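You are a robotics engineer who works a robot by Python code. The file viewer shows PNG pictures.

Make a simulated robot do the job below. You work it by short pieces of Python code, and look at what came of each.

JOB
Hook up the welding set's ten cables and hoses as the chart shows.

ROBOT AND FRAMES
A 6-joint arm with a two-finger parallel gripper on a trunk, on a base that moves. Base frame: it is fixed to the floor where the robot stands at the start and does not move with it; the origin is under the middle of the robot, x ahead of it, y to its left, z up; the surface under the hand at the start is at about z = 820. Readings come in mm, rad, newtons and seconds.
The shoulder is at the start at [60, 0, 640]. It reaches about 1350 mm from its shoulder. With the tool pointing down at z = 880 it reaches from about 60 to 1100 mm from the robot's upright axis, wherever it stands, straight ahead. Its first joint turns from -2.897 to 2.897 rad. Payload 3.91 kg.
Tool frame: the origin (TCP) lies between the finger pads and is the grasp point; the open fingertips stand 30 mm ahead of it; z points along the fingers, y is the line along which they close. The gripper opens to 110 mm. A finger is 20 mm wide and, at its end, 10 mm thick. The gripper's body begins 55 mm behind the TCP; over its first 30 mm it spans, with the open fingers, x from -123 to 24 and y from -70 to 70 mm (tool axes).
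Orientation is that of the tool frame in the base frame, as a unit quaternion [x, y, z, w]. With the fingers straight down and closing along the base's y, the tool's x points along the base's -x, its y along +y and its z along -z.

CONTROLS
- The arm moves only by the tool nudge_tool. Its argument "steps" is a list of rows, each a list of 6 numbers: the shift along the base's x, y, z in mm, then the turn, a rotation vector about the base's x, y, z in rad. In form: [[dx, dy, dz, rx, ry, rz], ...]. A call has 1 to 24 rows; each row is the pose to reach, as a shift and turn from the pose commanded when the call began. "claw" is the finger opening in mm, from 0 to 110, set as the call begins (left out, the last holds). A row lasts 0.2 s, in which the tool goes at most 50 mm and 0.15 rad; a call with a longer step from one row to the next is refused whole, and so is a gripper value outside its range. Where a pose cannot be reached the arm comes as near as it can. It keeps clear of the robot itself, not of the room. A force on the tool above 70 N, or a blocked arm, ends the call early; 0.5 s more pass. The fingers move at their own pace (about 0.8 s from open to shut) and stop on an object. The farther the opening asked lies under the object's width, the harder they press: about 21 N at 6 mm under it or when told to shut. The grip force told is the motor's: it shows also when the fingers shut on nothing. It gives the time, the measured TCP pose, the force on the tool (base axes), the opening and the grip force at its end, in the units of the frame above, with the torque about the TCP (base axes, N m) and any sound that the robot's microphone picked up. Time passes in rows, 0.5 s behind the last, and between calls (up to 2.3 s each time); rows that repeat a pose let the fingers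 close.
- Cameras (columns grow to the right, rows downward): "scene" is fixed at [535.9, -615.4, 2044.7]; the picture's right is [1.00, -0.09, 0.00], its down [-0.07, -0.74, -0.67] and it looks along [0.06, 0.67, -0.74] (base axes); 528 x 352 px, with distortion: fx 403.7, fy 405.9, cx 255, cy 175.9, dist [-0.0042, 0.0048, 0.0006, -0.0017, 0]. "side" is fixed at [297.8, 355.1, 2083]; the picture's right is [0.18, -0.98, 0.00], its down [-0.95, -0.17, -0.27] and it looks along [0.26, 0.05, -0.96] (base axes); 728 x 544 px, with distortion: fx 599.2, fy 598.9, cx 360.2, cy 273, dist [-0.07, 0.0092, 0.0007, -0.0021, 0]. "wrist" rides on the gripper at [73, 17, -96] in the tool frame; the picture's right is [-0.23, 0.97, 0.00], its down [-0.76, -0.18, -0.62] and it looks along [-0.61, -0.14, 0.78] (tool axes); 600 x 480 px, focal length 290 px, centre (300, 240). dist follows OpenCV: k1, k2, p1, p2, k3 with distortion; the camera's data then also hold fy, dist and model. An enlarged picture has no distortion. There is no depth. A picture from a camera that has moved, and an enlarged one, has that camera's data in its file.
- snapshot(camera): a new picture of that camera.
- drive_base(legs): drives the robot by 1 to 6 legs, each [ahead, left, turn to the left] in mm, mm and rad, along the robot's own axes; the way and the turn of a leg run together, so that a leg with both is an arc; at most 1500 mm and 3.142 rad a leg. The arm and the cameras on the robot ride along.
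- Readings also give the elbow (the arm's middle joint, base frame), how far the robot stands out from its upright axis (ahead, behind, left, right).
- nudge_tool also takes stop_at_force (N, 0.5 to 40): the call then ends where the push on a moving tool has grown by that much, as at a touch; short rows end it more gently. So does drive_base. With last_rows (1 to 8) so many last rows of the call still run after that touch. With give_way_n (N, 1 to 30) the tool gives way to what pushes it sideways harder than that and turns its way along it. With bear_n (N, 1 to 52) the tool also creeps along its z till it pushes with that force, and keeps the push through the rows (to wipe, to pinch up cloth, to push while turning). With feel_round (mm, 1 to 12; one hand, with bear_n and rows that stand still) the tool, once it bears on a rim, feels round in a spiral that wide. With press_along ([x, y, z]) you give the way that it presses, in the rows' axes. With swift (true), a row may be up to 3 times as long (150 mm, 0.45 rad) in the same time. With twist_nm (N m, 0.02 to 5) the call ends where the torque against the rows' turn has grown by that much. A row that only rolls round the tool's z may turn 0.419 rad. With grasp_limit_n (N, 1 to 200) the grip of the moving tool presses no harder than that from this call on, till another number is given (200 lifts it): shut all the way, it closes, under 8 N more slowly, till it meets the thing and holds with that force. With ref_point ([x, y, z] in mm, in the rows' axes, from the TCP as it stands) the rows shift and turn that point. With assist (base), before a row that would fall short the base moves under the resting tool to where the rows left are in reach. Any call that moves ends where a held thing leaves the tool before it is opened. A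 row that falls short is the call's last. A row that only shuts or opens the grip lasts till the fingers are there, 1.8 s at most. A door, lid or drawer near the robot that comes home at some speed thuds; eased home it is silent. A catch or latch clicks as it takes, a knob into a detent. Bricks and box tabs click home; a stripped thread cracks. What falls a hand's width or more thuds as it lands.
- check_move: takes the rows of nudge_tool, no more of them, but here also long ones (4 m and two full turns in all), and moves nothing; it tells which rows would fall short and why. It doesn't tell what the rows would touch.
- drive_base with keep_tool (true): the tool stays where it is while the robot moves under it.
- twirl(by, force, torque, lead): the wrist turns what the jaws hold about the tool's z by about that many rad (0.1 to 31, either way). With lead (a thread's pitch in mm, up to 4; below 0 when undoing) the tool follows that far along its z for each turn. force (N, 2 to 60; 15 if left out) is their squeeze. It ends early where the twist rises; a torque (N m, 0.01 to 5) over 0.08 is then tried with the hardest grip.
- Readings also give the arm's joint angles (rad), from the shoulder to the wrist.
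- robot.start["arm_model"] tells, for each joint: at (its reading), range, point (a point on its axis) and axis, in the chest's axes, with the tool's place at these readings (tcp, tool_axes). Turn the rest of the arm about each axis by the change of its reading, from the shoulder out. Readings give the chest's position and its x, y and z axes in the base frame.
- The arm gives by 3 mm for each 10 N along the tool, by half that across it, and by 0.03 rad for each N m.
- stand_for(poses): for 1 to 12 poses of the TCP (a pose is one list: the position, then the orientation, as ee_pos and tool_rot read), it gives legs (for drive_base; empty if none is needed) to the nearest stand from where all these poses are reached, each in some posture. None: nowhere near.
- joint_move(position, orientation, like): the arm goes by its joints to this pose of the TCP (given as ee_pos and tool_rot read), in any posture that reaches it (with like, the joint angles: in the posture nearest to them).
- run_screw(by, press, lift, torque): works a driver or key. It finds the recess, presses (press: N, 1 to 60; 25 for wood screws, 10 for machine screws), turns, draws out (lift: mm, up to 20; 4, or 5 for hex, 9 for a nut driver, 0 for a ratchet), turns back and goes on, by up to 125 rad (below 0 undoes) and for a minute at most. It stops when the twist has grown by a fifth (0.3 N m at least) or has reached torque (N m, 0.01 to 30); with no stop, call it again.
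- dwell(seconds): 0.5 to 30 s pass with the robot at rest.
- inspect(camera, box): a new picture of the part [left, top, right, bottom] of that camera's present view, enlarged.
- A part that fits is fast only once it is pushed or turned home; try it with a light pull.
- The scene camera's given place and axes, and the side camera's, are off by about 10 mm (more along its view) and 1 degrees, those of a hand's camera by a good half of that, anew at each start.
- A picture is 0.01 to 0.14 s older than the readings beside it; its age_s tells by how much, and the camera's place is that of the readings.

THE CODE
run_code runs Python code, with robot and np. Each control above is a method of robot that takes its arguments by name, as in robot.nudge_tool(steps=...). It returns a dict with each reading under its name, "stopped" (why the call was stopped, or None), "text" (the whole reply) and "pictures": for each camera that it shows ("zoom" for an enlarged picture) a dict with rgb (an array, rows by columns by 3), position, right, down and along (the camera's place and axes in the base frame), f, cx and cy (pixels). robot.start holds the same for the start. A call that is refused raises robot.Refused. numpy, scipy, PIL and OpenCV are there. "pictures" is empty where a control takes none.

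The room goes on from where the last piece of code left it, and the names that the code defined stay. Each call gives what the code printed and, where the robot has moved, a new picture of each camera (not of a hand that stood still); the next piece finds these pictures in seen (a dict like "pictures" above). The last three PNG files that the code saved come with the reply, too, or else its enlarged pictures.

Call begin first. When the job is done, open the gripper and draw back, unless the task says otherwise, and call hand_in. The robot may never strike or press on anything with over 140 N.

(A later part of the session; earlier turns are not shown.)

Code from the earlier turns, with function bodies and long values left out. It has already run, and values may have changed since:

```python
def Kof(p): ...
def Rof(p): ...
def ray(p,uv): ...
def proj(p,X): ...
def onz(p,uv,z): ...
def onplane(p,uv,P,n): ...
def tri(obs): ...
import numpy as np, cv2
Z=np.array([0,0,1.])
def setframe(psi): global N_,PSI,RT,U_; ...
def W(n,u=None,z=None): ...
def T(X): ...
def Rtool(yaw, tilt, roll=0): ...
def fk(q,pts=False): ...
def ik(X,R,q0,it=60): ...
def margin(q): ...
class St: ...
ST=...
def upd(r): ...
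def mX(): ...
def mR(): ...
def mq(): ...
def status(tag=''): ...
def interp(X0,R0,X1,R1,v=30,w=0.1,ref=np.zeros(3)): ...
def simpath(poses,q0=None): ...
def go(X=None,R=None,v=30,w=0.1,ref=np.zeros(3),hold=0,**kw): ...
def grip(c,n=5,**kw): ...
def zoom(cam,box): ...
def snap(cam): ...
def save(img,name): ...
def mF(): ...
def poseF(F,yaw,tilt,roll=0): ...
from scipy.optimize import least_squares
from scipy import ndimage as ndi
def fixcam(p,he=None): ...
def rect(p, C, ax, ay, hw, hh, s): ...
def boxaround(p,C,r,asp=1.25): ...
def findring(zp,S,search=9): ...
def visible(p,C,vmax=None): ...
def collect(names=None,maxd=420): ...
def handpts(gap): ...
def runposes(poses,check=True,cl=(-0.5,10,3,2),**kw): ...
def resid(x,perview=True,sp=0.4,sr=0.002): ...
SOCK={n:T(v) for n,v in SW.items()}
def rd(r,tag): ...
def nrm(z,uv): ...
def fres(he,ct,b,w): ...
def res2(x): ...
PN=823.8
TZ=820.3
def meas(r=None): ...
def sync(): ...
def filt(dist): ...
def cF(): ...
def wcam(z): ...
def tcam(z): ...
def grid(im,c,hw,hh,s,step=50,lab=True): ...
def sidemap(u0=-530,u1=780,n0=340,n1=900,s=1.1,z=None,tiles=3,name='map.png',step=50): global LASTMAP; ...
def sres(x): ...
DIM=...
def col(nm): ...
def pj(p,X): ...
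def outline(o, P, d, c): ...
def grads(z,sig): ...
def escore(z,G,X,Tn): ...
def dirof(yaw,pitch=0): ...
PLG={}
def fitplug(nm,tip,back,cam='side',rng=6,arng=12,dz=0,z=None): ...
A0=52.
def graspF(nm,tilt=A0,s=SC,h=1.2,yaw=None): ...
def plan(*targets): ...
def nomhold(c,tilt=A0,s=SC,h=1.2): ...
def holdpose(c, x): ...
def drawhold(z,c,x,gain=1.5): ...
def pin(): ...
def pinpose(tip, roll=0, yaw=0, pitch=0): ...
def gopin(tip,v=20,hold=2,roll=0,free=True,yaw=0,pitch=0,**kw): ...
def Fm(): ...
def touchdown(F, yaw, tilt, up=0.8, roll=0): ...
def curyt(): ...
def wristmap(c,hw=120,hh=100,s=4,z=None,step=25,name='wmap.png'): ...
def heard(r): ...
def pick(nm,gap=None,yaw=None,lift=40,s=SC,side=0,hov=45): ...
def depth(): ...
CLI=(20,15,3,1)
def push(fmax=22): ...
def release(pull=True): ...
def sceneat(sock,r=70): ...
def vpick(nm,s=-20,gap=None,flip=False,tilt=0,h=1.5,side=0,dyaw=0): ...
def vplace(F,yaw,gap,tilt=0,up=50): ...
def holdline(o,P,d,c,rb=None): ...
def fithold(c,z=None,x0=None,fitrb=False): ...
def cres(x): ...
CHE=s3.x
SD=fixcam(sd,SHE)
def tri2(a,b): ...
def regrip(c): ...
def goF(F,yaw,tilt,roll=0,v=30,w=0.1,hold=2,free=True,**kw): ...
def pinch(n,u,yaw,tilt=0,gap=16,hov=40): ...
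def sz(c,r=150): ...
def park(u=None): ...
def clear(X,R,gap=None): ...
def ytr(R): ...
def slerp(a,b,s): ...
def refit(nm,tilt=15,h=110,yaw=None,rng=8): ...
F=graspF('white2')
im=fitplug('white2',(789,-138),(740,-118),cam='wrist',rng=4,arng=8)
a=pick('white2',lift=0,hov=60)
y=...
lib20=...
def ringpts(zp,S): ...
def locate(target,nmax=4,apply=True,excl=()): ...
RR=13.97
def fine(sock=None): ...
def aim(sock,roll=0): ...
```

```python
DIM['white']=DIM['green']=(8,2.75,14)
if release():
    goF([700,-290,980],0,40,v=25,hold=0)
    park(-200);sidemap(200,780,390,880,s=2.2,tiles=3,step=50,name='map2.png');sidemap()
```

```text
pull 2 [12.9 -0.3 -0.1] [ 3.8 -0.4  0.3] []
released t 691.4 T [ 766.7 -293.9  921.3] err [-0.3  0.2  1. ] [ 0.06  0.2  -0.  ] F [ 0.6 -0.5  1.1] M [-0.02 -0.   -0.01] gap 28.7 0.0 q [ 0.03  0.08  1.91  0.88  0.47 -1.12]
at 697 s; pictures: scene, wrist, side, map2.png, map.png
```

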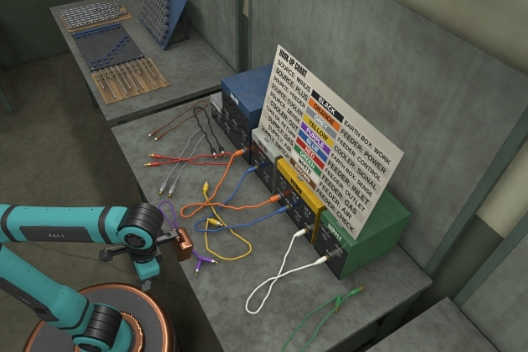

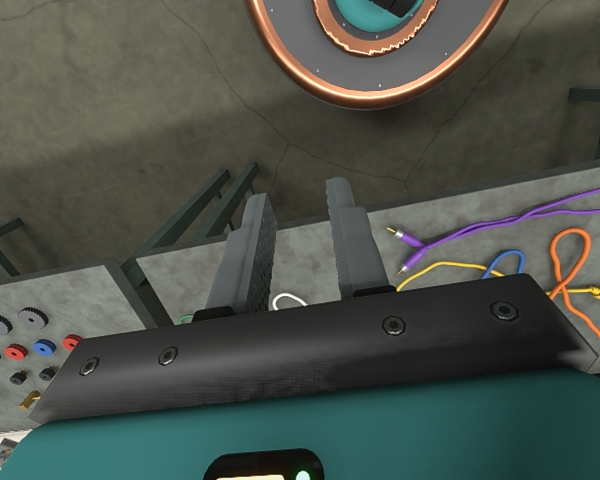

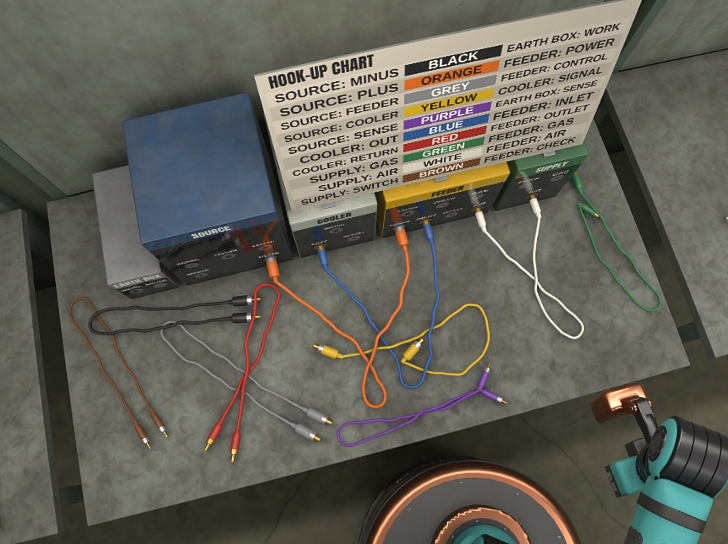

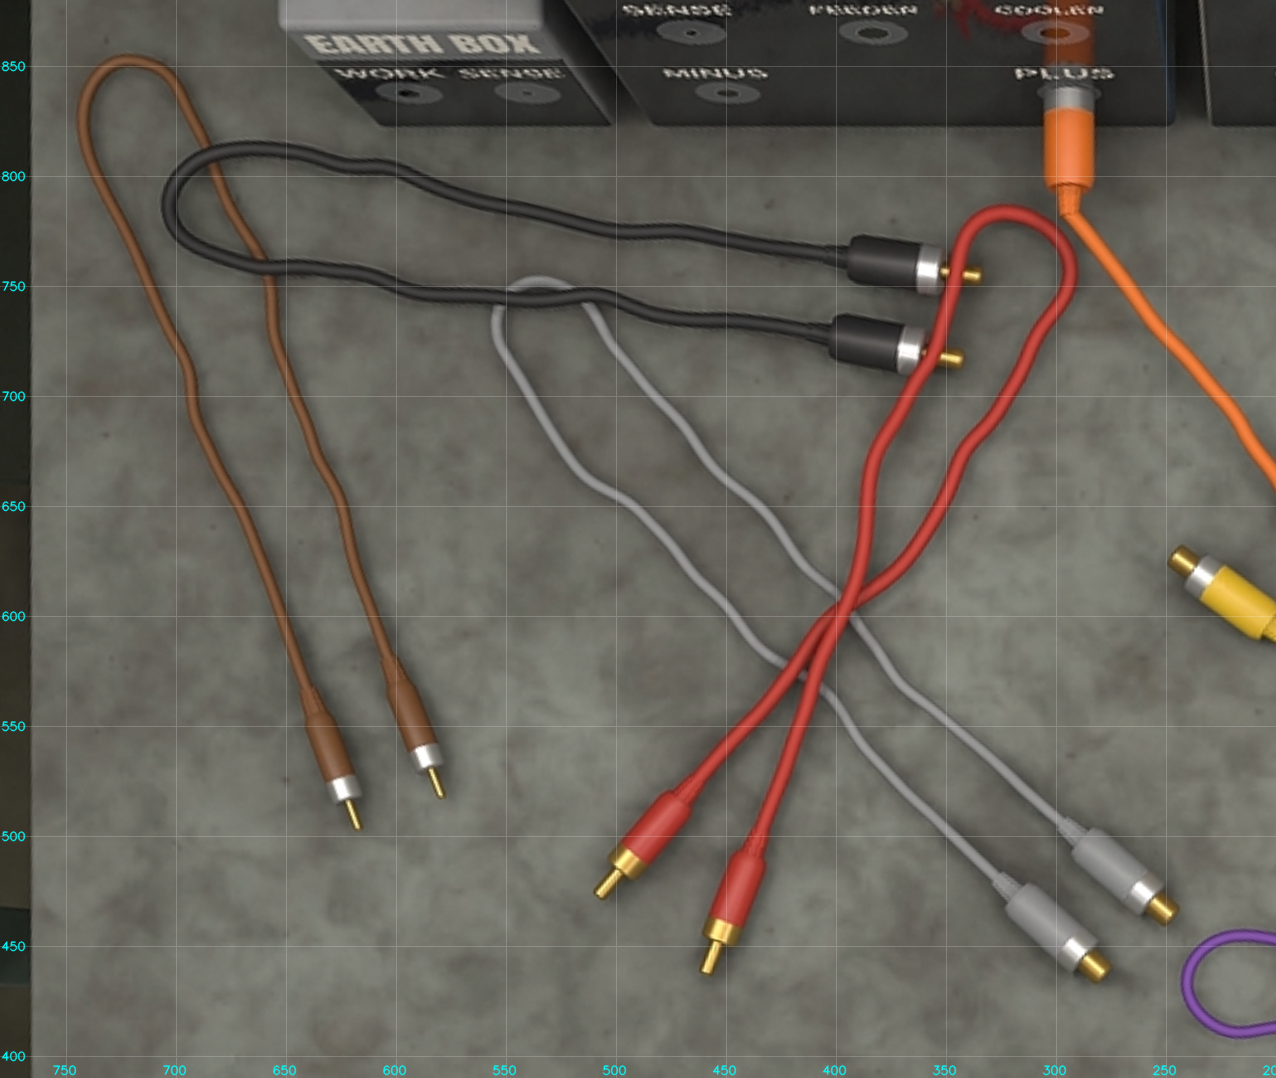

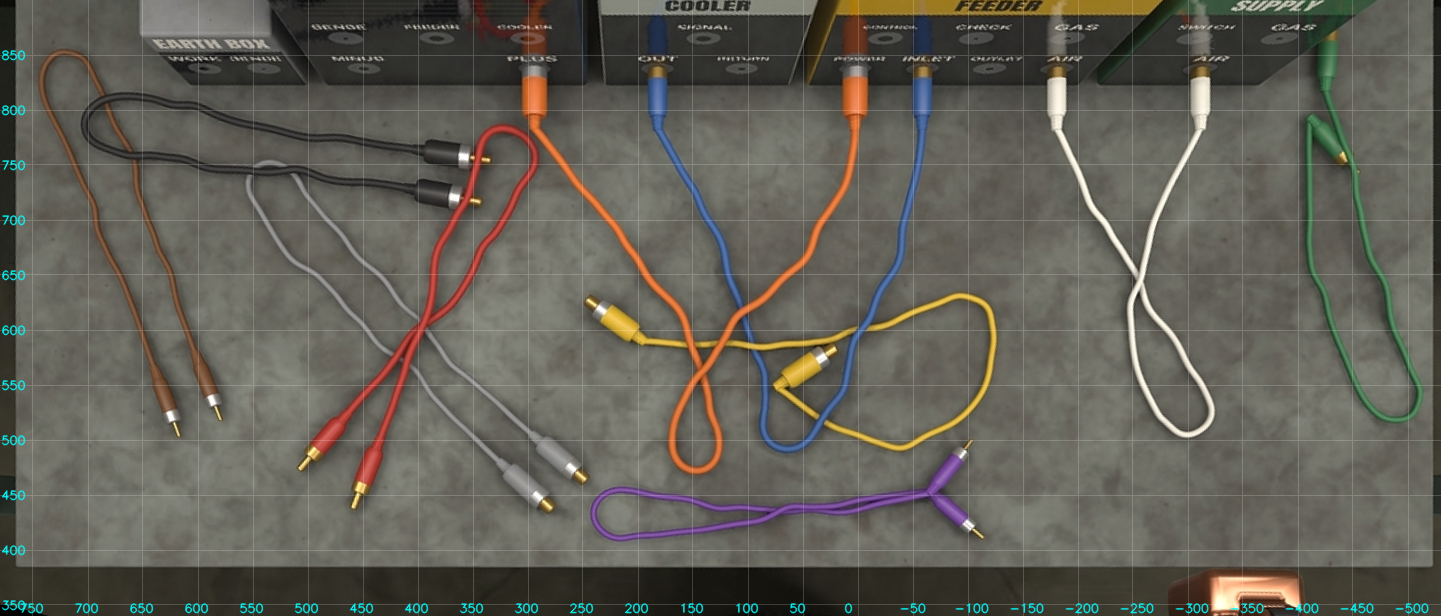

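```python
F=graspF('red2');y=PLG['red2']['yaw'];print(F,y)
P_=[([400,300,1050],90,0),(F+[0,0,110],y,15),(F+[0,0,45],y,A0),(F,y,A0),(F+[20,-8,60],y,A0),([560,420,1050],120,52),([620,400,1250],70,65),([670,400,1480],20,88),([700,400,1660],0,103),([744,417,1640],0,103)]
plan(*P_)
```

```text
[473.715 445.671 829.38 ] 158.87389709191586
[ 400  300 1050] [90  0] margin 0.14 dq 0.10 [-1.18 -0.2   1.75  0.    1.59 -0.82] minJ6 1.59 [230. 305. 393. 384.]
[474. 446. 939.] [159.  15.] margin 0.44 dq 0.10 [-1.18  0.1   1.66  0.24  1.5  -2.05] minJ6 1.49 [116. 195. 322. 231.]
[474. 446. 874.] [159.  52.] margin 0.28 dq 0.08 [-1.02  0.26  1.73  0.72  1.73 -2.28] minJ6 1.53 [ 46.  67. 308. 103.]
[474. 446. 829.] [159.  52.] margin 0.31 dq 0.03 [-1.02  0.29  1.78  0.71  1.67 -2.33] minJ6 1.67 [  1.  22. 308. 103.]
[494. 438. 889.] [159.  52.] margin 0.24 dq 0.03 [-1.    0.27  1.68  0.71  1.77 -2.27] minJ6 1.70 [ 21.  42. 288.  83.]
[ 560  420 1050] [120  52] margin 0.26 dq 0.08 [-0.87  0.12  1.59  0.9   1.55 -1.73] minJ6 1.55 [ 84. 105. 221.  78.]
[ 620  400 1250] [70 65] margin 0.51 dq 0.10 [-0.85 -0.07  1.51  0.91  0.96 -1.05] minJ6 0.96 [244. 261. 209. 139.]
[ 670  400 1480] [20 88] margin 1.07 dq 0.26 [-1.14 -0.01  1.19 -0.74  0.56  0.67] minJ6 0.47 [443. 420. 175. 195.]
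[ 700  400 1660] [  0 103] margin 0.36 dq 0.22 [-1.22  0.36  0.4  -1.12  0.89  0.69] minJ6 0.60 [675. 590. 152. 231.]
[ 744  417 1640] [  0 103] margin 0.22 dq 0.09 [-1.19  0.47  0.26 -1.06  0.88  0.64] minJ6 0.88 [802. 695. 108. 187.]
at 697 s; pictures: none, as the robot has not moved
```

```python
goF([400,300,1050],90,0,v=45,w=.13,hold=0)
im=refit('red2');save(im,'plugs.png')
a=pick('red2',lift=0)
if a is not None:
    y=PLG['red2']['yaw']
    P_=[(cF()+[20,-8,60],y,A0),([560,420,1050],120,52),([620,400,1250],70,65),([660,400,1480],30,92),([690,405,1650],20,112)]
    plan(*P_);ims=[]
    for i,p in enumerate(P_):
        goF(*p,v=15,w=.07,hold=0 if i<4 else 2)
        if i>=2:ims.append(sz([620,400,1000],300))
    status();save(np.hstack(ims),'two.png');save(fithold('red',x0=ST.hold),'hold.png')
```

```text
red2 [451.6 453.2 828.8] 158.8 0.57
touch True corner height -0.1 [0.4 0.1 1.8]
gripped t 710.8 T [494.9 434.9 846.9] err [ 0.9 -1.3 -0.8] [-0.14  0.06 -0.05] F [-0.1  0.   0.1] M [-0.04 -0.05 -0.02] gap 15.5 20.7 q [-1.02  0.28  1.79  0.71  1.67 -2.32] 
hold red [-0.2   0.27 -0.05  0.17  0.  ] rb 6.99 score 0.69
[492. 437. 889.] [159.  52.] margin 0.24 dq 0.04 [-1.    0.27  1.69  0.71  1.77 -2.27] minJ6 1.70 [ 21.  42. 292.  85.]
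[ 560  420 1050] [120  52] margin 0.26 dq 0.08 [-0.87  0.12  1.59  0.9   1.55 -1.73] minJ6 1.55 [ 84. 105. 226.  80.]
[ 620  400 1250] [70 65] margin 0.51 dq 0.10 [-0.85 -0.07  1.51  0.91  0.96 -1.05] minJ6 0.96 [244. 261. 216. 139.]
[ 660  400 1480] [30 92] margin 1.06 dq 0.32 [-1.07 -0.06  1.27 -0.38  0.35  0.36] minJ6 0.35 [446. 420. 185. 195.]
[ 690  405 1650] [ 20 112] margin 0.81 dq 0.11 [-1.11  0.14  0.84 -1.06  0.36  0.9 ] minJ6 0.33 [671. 577. 154. 205.]
 t 727.4 T [ 665.2  394.9 1638.8] err [ 0.2 -0.1  0. ] [-0.09 -0.15  0.06] F [ 0.1 -0.2 -0.7] M [-0.01 -0.02  0.02] gap 15.5 21.2 q [-1.11  0.13  0.85 -1.06  0.36  0.9 ] 
hold red [-0.25  0.   -0.08  0.3   0.  ] rb 6.97 score 0.70
at 728 s; pictures: scene, wrist, side, plugs.png, two.png, hold.png
```

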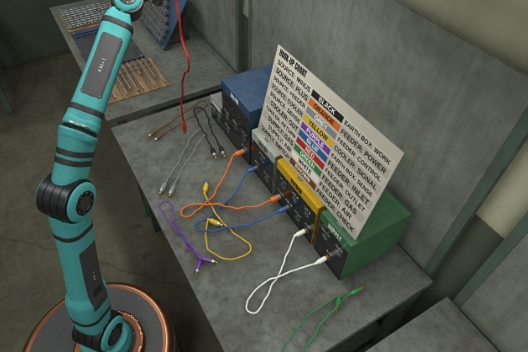

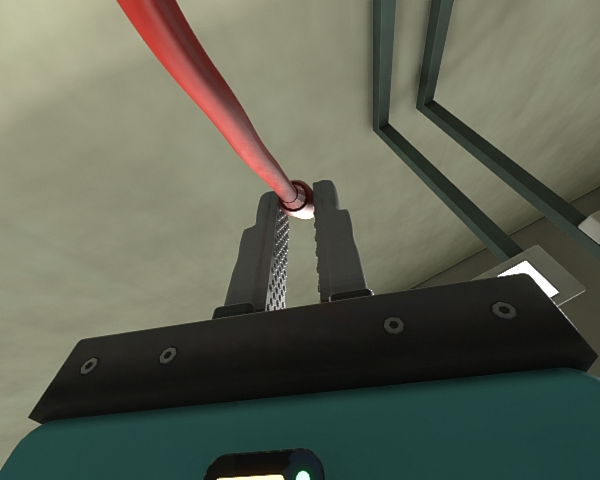

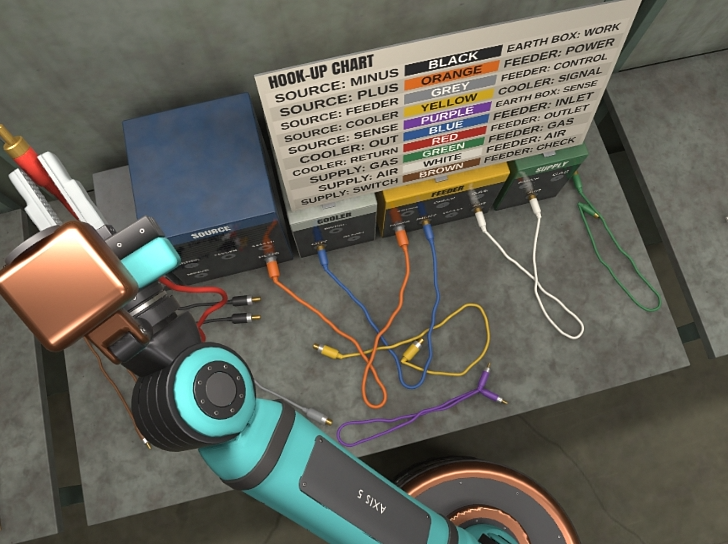

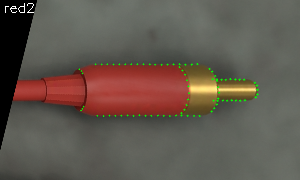

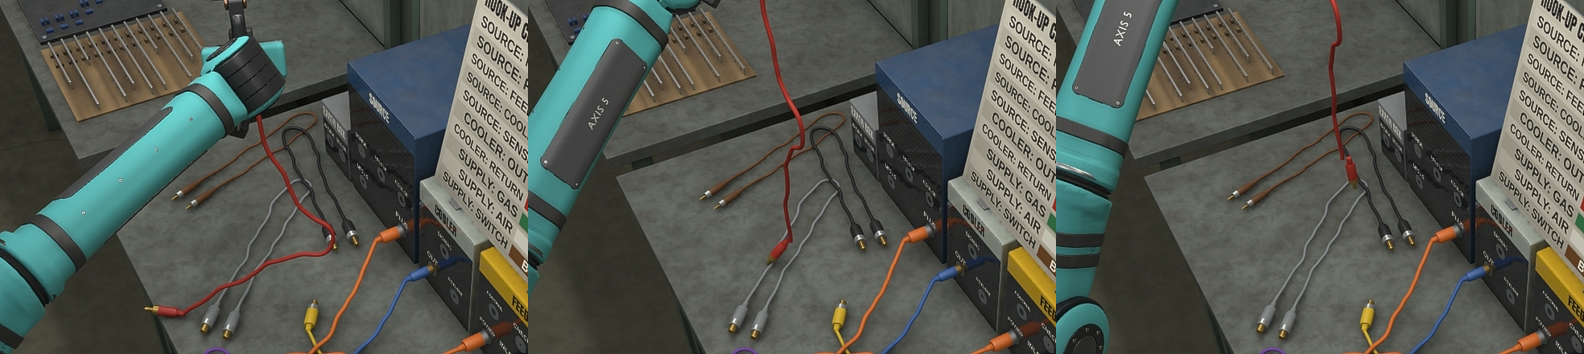

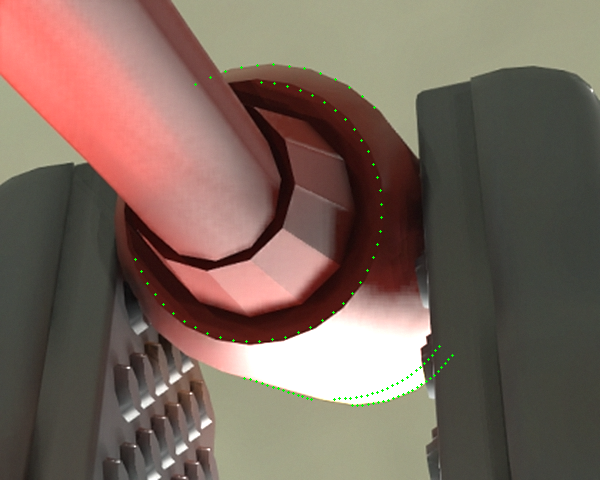

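```python
ims=[]
for t in (4,0.5,0.5):
    upd(robot.dwell(seconds=t));z=zoom('scene',[150,80,240,170]);ims.append(z['rgb'])
save(np.hstack(ims),'two.png');print(z['rgb'].shape,z['f'],z['cx'],z['cy'])
for zz in (860,900,940): print(zz,proj(fixcam(z,CHE),W(650,390,zz)))
```

```text
(354, 528, 3) 1595.9 500.9 377.2
860 [[270.94  285.134]]
900 [[267.352 257.977]]
940 [[263.636 229.845]]
at 735 s; pictures: scene, wrist, side, two.png
```

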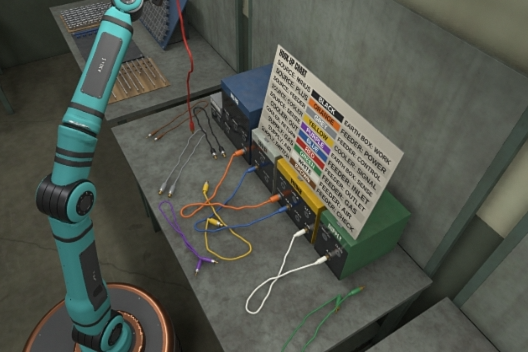

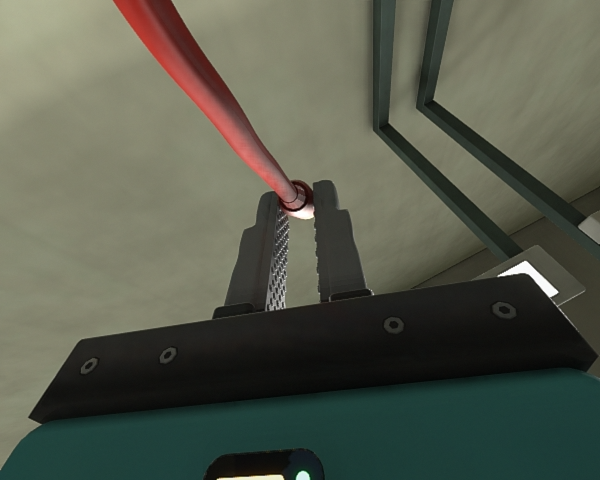

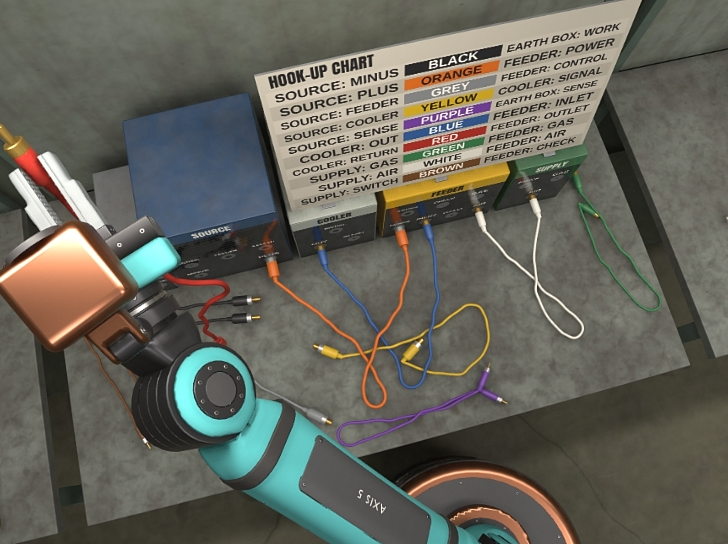

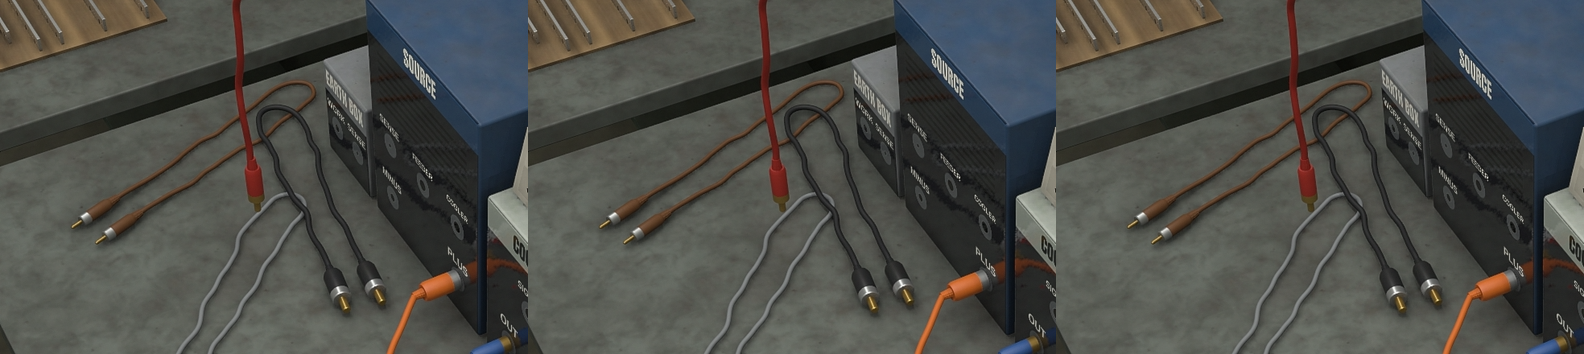

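```python
zf=fixcam(z,CHE)
X,e=tri([(zf,(255,211)),(SD,(226,342))]);print(T(X),e,cF(),T(X)-cF())
zs_=zoom('side',[170,270,270,370])
```

```text
[650.596 401.361 958.294] [3.1, 3.1] [ 691.087  404.502 1650.068] [ -40.491   -3.141 -691.774]
at 735 s; pictures: 970_zoom.png
```

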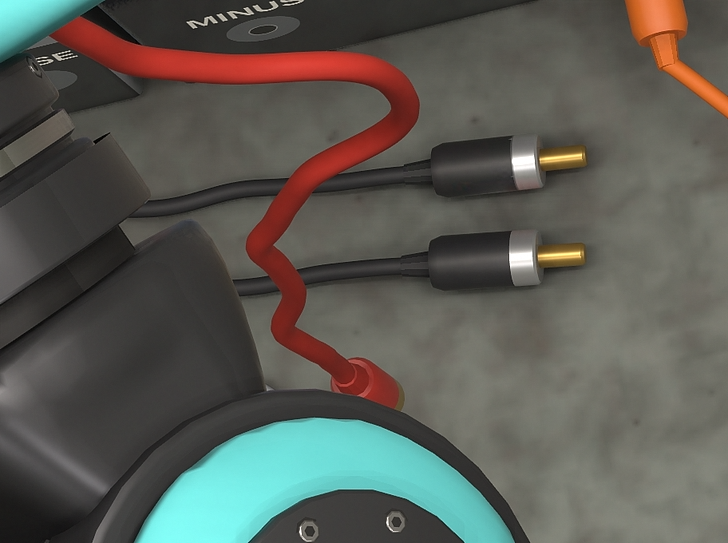

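```python
P_=[([725,388,1560],15,105),([722,385,1512],15,103),([672,303,1495],10,98),([592,175,1350],0,85),([510,45,1195],0,68),([500,-10,1130],0,60),([620,-90,1030],0,52),([725,-109,925],0,52)]
plan(*P_);ims=[]
for i,p in enumerate(P_[:5]):
    goF(*p,v=9,w=.06,hold=0 if i<4 else 2)
    if i>=2:ims.append(sz([600,250,930],260))
save(np.hstack(ims),'two.png')
```

```text
[ 725  388 1560] [ 15 105] margin 0.87 dq 0.06 [-1.09  0.09  1.05 -1.22  0.42  1.08] minJ6 0.37 [721. 607. 122. 184.]
[ 722  385 1512] [ 15 103] margin 1.09 dq 0.07 [-1.09  0.04  1.19 -1.34  0.4   1.22] minJ6 0.40 [674. 567. 123. 186.]
[ 672  303 1495] [10 98] margin 1.19 dq 0.04 [-1.06 -0.11  1.33 -1.21  0.49  1.09] minJ6 0.43 [660. 561. 138. 204.]
[ 592  175 1350] [ 0 85] margin 0.85 dq 0.06 [-1.   -0.35  1.72 -1.13  0.65  1.09] minJ6 0.51 [520. 448. 188. 262.]
[ 510   45 1195] [ 0 68] margin 0.55 dq 0.10 [-0.71 -0.58  2.01 -0.48  0.6   0.52] minJ6 0.60 [365. 360. 271. 333.]
[ 500  -10 1130] [ 0 60] margin 0.48 dq 0.14 [-0.48 -0.6   2.09 -0.09  0.61  0.11] minJ6 0.59 [301. 331. 343. 360.]
[ 620  -90 1030] [ 0 52] margin 0.47 dq 0.10 [-0.25 -0.35  2.08  0.27  0.53 -0.33] minJ6 0.53 [202. 223. 198. 220.]
[ 725 -109  925] [ 0 52] margin 0.47 dq 0.06 [-0.25 -0.13  2.09  0.45  0.31 -0.54] minJ6 0.31 [ 97. 118.  93.  85.]
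at 757 s; pictures: scene, wrist, side, two.png
```

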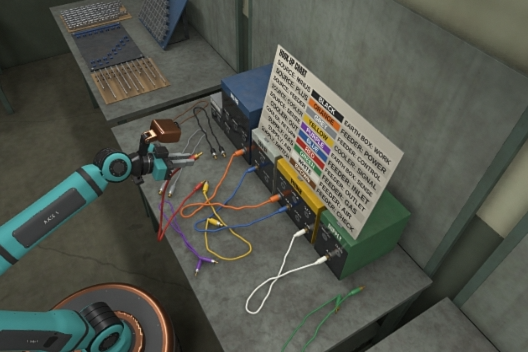

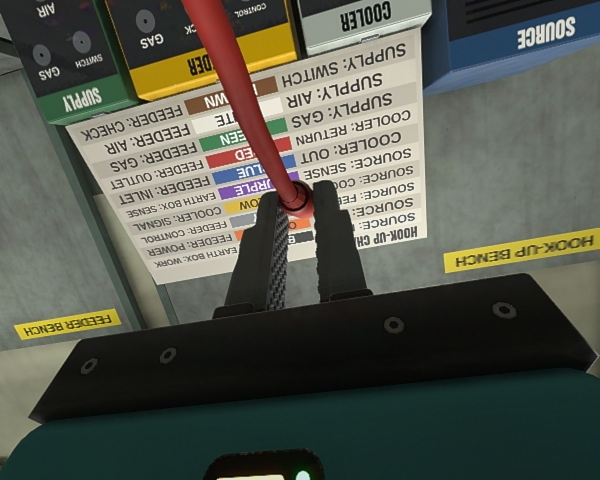

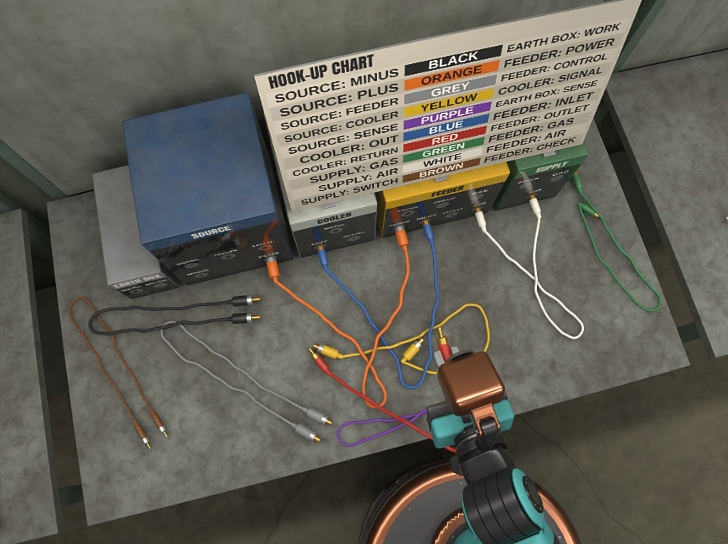

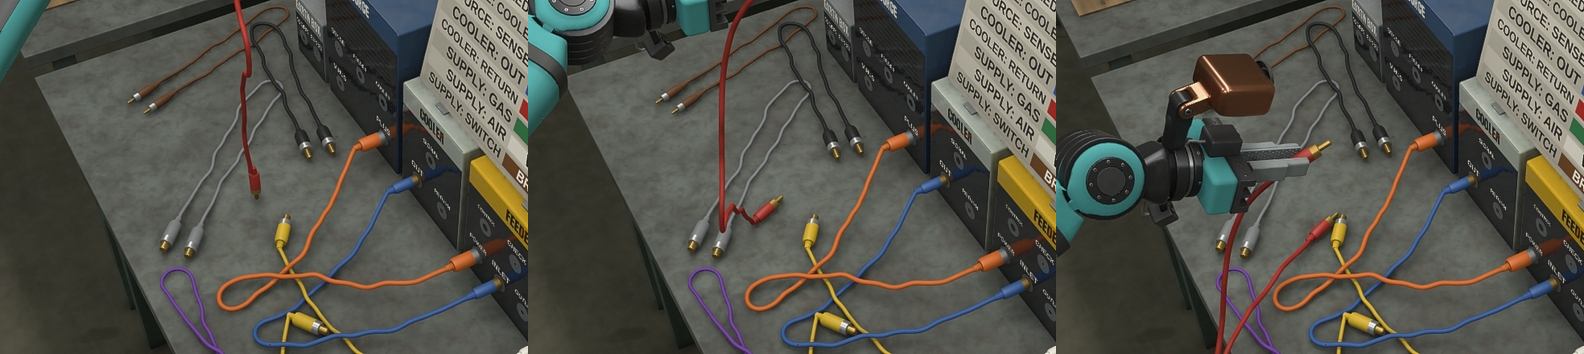

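```python
ims=[]
goF([620,90,1150],0,60,v=9,hold=1);ims.append(sz([580,180,880],230))
goF([690,20,1040],0,52,v=9,hold=1);ims.append(sz([580,180,880],230))
goF([735,-105,935],0,52,v=9,hold=2);ims.append(sz([580,180,880],230))
save(np.hstack(ims),'two.png')
```

```text
at 770 s; pictures: scene, wrist, side, two.png
```

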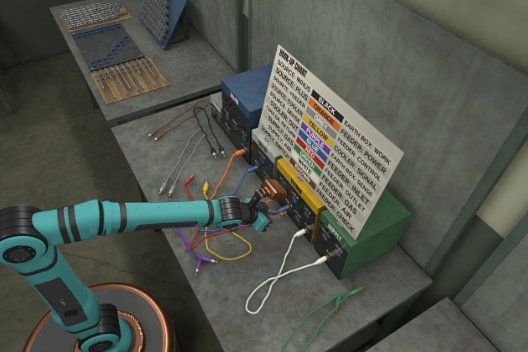

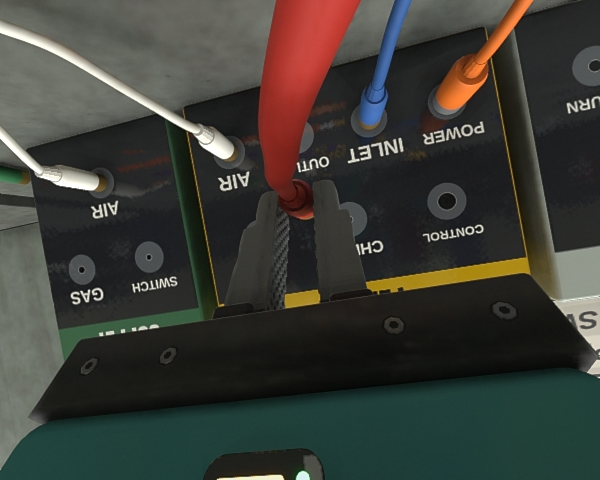

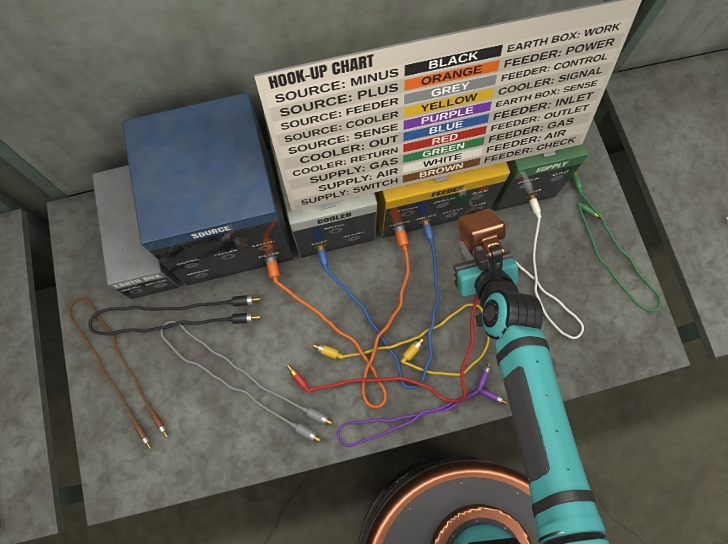

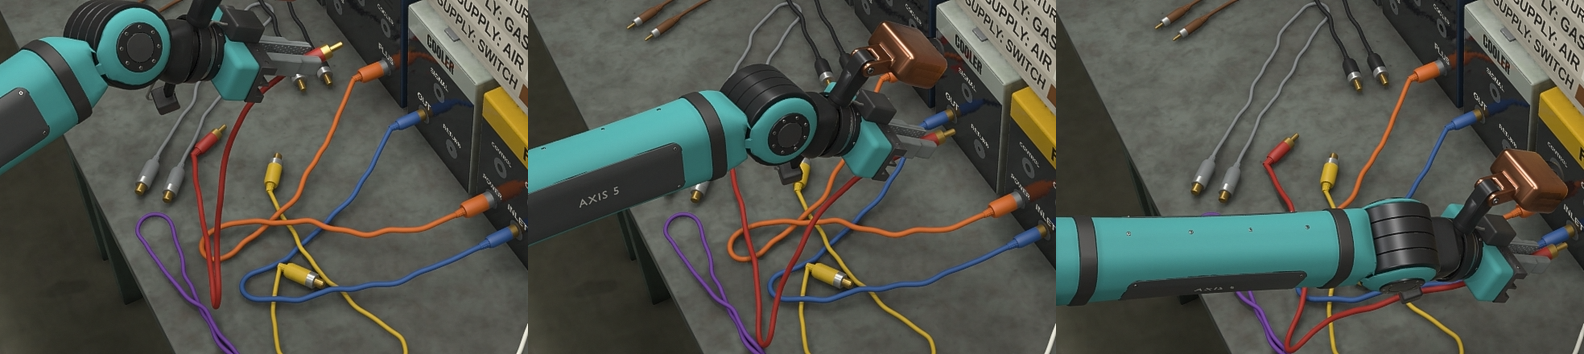

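```python
def finish(sock,up=None):
    b=aim(sock);save(b,'hold.png')
    if not ST.aimed: print('NOT AIMED');return False
    ok=push();print('snap',ok);save(sz(SOCK[sock]+[-20,0,10],70),'look.png')
    if not(ok and release()): return False
    goF([700,SOCK[sock][1],SOCK[sock][2]+100],0,40,v=25,hold=0);return True
if finish('fOUTLET'):
    park(-100);sidemap(-330,530,370,860,s=1.6,tiles=3,step=50)
```

```text
hold red [-0.31  0.56 -0.08  0.05  0.  ] rb 7.00 score 0.70
hold red [-0.32  0.51 -0.07  0.04  0.  ] rb 7.00 score 0.65
locate [ 0.57 -0.77  0.46  1.39] {'fOUTLET': (29, 40), 'fINLET': (82, 91), 'fAIR': (64, 74), 'fPOWER': (58, 70)}
pin [-5.38 -1.11  1.08]
locate [ 0.4  -0.06  0.14  2.6 ] {'fOUTLET': (28, 43), 'fINLET': (81, 95), 'fAIR': (43, 75), 'fPOWER': (59, 72)}
pin [-3.6  -0.28  0.35]
locate [ 0.49  0.19 -0.22  2.55] {'fOUTLET': (25, 37), 'fINLET': (81, 92), 'fAIR': (49, 73), 'fPOWER': (55, 70)}
pin [-3.51  0.13 -0.15]
first [ 2.6  0.6 -0.2] [-0.8 -0.2  1.1] None
  cmd 13.0 [10.6 -0.  -0.2] [-4.8 -0.6  0.6] 0.04 []
  cmd 15.0 [10.4  1.6 -0.7] [-7.6 -0.1  0.5] 0.05 []
  cmd 17.0 [13.1 -0.2  0.5] [-11.6   0.6   1.2] 0.15 []
  cmd 19.0 [14.3 -0.8 -0.6] [-10.    1.    0.9] 0.07 []
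  cmd 21.0 [16.1  1.   0. ] [-11.3   1.1   1.2] 0.09 ['heard: snap']
  cmd 23.0 [16.1  1.   0.2] [-16.8   2.3   1. ] 0.2 []
snap True
pull 2 [16.1  1.   0.2] [ 3.9 -0.4  1.5] []
released t 789.7 T [ 767.2 -108.4  918.7] err [-2.2  0.3 -1. ] [ 0.15  0.06 -0.02] F [-0.1  0.4  0. ] M [ 0.04 -0.03  0.01] gap 29.3 0.2 q [-0.27 -0.01  2.01  0.45  0.27 -0.52]
at 796 s; pictures: scene, wrist, side, hold.png, look.png, map.png
```

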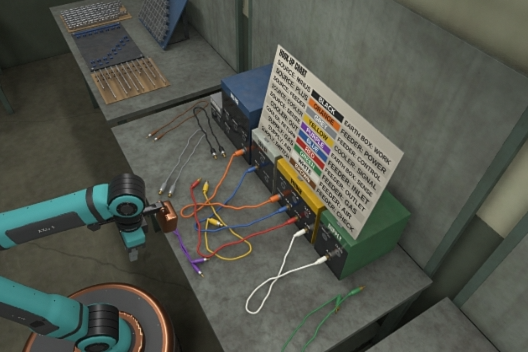

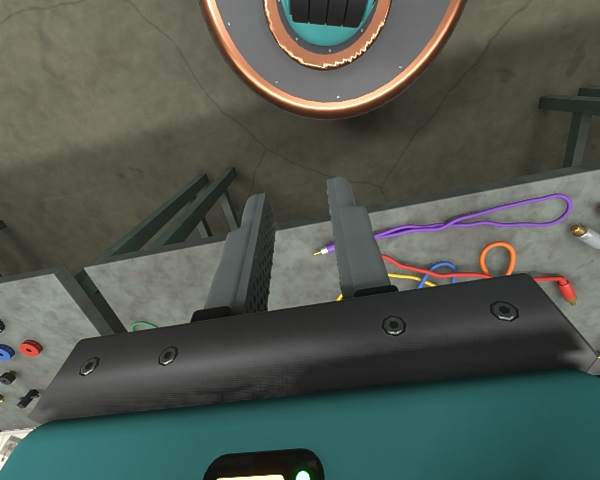

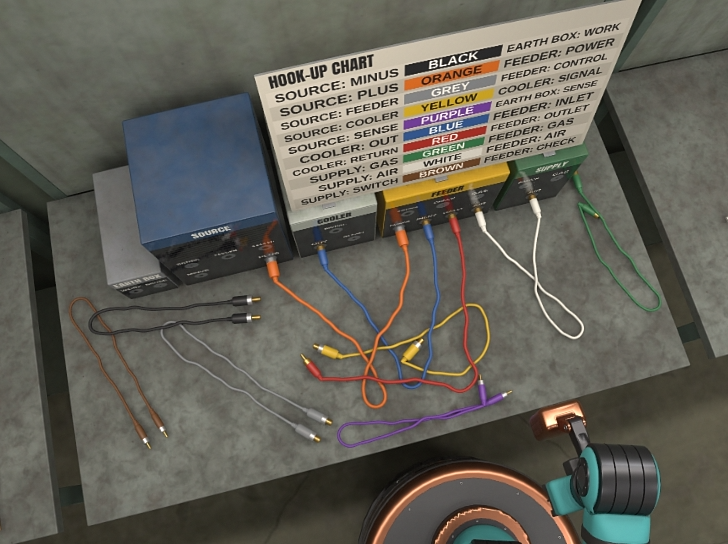

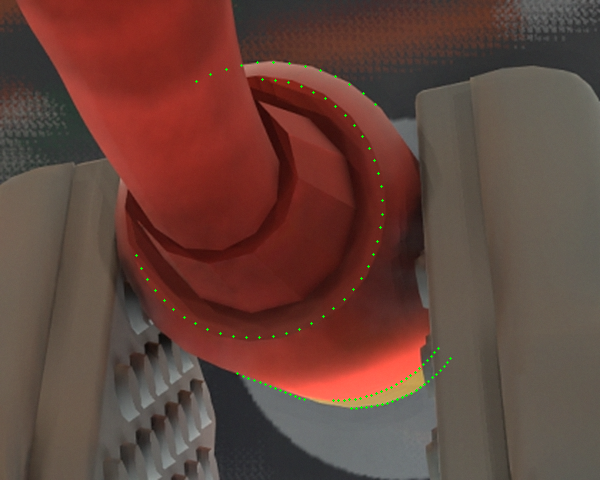

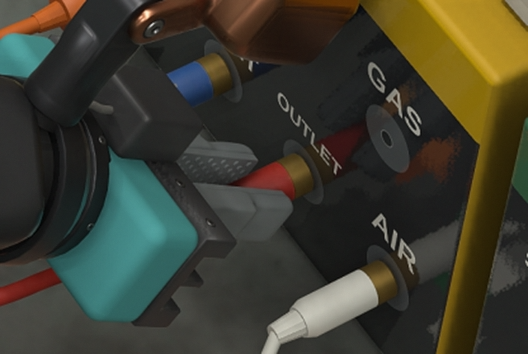

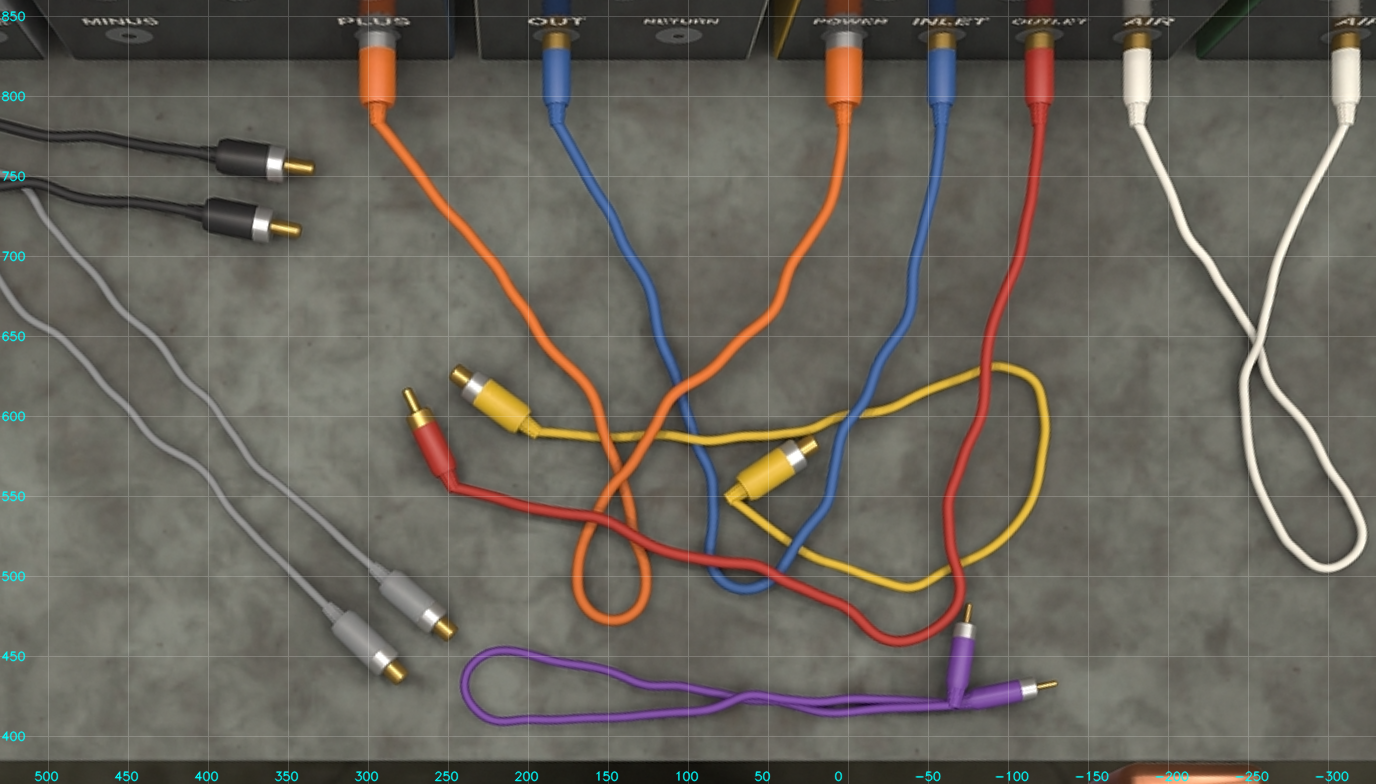

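```python
import glob
import re
src={}
for f in sorted(glob.glob('/workdir/lib*.py'), key=lambda s:int(s.split('lib')[-1][:-3])):
    t=open(f).read()
    for m in re.finditer(r'^def (\w+)\(.*?(?=^\S|\Z)',t,flags=re.S|re.M):
        pass
    import ast
    for node in ast.parse(t).body:
        if isinstance(node,ast.FunctionDef): src[node.name]=ast.get_source_segment(t,node)
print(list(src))
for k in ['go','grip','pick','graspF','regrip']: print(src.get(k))
```

```text
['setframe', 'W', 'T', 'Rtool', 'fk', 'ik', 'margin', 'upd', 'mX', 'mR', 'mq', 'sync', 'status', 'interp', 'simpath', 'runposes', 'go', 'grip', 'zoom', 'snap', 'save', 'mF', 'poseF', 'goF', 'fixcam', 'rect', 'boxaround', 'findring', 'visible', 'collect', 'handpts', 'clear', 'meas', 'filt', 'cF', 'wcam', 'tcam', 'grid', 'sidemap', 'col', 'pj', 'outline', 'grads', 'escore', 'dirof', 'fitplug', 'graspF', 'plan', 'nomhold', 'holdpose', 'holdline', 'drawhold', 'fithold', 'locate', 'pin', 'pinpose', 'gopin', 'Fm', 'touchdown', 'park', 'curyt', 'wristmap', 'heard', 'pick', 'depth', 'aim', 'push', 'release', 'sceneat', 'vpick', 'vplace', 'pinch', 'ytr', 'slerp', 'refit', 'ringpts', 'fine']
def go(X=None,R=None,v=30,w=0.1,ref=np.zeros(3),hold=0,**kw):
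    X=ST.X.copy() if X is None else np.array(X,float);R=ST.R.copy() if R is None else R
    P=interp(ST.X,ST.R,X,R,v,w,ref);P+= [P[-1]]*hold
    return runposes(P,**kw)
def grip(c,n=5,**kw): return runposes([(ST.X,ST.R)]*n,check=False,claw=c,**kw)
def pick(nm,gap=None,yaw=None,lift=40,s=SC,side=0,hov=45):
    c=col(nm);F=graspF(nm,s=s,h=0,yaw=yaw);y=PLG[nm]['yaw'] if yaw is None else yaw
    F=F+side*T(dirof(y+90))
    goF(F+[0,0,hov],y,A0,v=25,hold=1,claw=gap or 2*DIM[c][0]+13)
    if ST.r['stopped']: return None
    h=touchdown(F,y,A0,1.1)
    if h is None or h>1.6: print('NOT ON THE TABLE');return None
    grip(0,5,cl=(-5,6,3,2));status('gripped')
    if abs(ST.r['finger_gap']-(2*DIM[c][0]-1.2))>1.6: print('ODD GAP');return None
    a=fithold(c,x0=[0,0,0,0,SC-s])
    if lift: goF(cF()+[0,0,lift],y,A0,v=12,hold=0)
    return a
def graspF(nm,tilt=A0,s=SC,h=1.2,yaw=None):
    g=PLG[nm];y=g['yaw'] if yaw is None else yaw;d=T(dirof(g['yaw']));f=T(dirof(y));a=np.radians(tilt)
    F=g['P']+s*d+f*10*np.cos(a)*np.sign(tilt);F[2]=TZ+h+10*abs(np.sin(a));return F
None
at 796 s; pictures: none, as the robot has not moved
```

```python
import inspect as I_
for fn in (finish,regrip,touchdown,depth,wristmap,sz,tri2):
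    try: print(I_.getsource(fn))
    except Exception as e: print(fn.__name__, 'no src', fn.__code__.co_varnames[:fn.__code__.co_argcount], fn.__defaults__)
m=sidemap(-530,780,340,900,s=1.3)
save(zoom('scene',[90,60,450,300])['rgb'],'sc.png')
```

```text
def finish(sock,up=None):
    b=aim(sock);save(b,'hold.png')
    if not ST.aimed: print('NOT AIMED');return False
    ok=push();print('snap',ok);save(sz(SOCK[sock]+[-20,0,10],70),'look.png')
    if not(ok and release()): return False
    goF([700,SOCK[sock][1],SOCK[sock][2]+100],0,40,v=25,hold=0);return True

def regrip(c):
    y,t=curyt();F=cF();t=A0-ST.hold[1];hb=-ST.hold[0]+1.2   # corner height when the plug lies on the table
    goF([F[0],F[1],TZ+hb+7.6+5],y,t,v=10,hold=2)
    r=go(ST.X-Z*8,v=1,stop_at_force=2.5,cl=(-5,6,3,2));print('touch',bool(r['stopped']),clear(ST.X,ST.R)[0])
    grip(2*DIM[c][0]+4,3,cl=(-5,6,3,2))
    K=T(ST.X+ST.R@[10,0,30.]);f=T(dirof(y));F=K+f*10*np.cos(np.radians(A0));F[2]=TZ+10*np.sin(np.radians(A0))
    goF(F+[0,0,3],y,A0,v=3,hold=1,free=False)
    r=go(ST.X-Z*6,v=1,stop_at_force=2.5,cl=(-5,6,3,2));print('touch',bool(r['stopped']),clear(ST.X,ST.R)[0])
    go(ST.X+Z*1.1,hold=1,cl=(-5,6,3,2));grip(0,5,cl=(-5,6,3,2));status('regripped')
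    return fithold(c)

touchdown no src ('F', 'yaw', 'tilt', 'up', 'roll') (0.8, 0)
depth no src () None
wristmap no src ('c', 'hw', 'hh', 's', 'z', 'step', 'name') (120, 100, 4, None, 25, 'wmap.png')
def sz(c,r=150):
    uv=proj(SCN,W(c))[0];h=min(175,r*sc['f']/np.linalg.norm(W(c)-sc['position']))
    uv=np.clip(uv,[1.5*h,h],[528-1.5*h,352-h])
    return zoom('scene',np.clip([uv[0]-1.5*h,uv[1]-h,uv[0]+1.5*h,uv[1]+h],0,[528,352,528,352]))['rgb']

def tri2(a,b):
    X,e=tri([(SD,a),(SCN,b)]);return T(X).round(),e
at 796 s; pictures: map.png, sc.png
```

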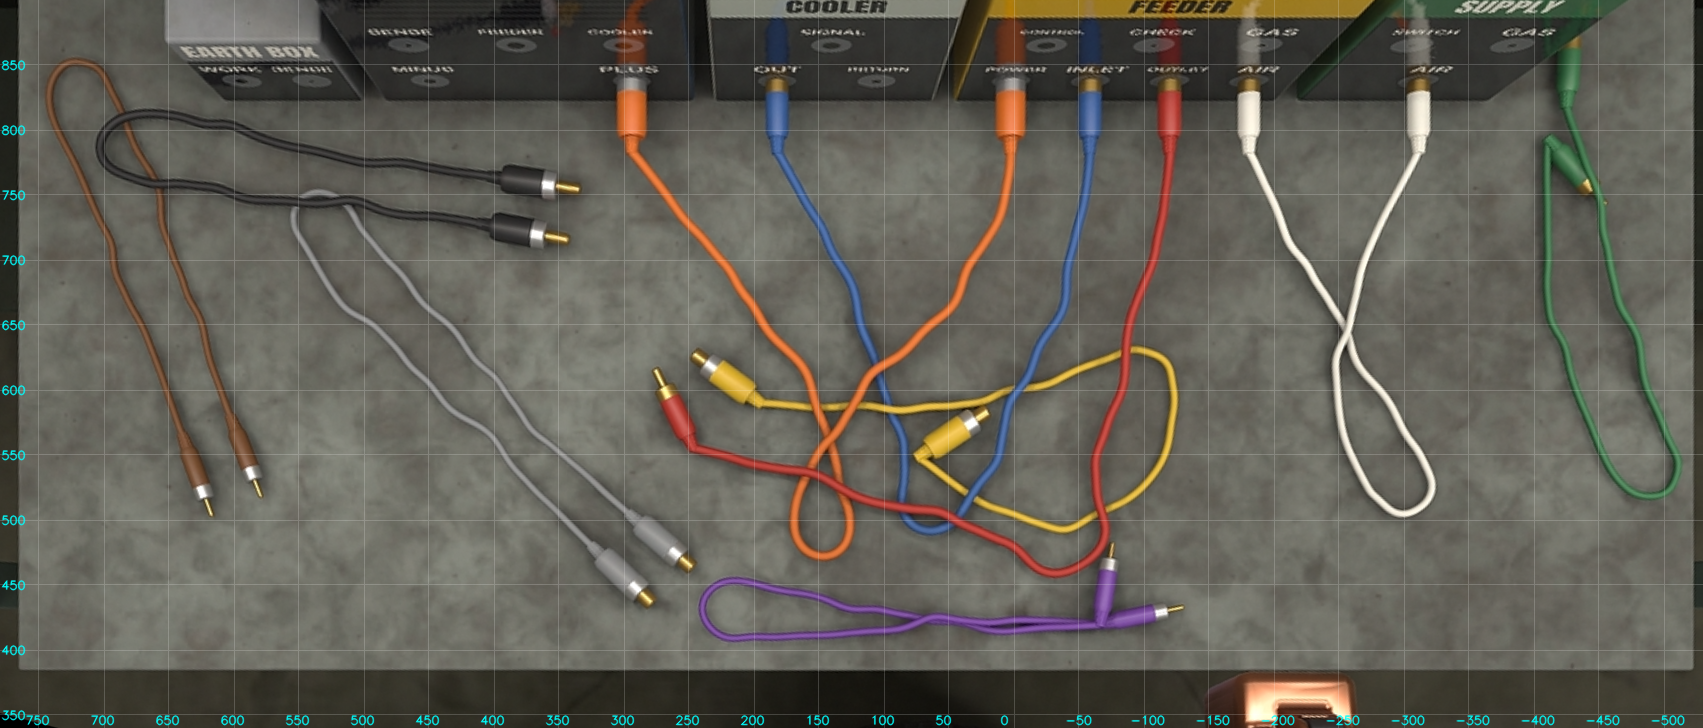

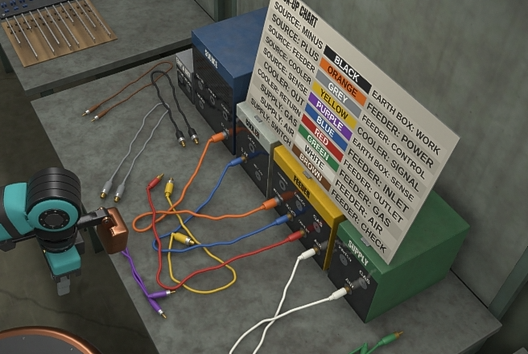

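```python
a=fitplug('red1',(617,276),(556,247))
b=refit('red1')
save(np.hstack([a,b]),'fit.png')
g=PLG['red1'];F=graspF('red1');X,R=poseF(F,g['yaw'],A0);P,nf=handpts(30);Q=T(X+P@R.T)
print(Q[nf:][Q[nf:,2]<TZ+45].round())
plan((F+[0,0,45],g['yaw'],A0),(F,g['yaw'],A0))
```

```text
red1 [602.2 269.  828.8] 25.8 0.61
red1 [601.4 269.7 828.8] 25.9 0.58
[[538. 161. 863.]
 [445. 196. 842.]
 [426. 187. 843.]
 [477. 287. 863.]
 [432. 223. 842.]
 [413. 214. 843.]]
[581. 260. 874.] [26. 52.] margin 0.28 dq 0.13 [-0.94 -0.24  2.28 -0.25  0.2   0.29] minJ6 0.20 [ 46.  67. 218. 143.]
[581. 260. 829.] [26. 52.] margin 0.23 dq 0.15 [-0.94 -0.2   2.34 -0.48  0.11  0.52] minJ6 0.11 [  1.  22. 227. 214.]
at 800 s; pictures: scene, wrist, side, fit.png
```

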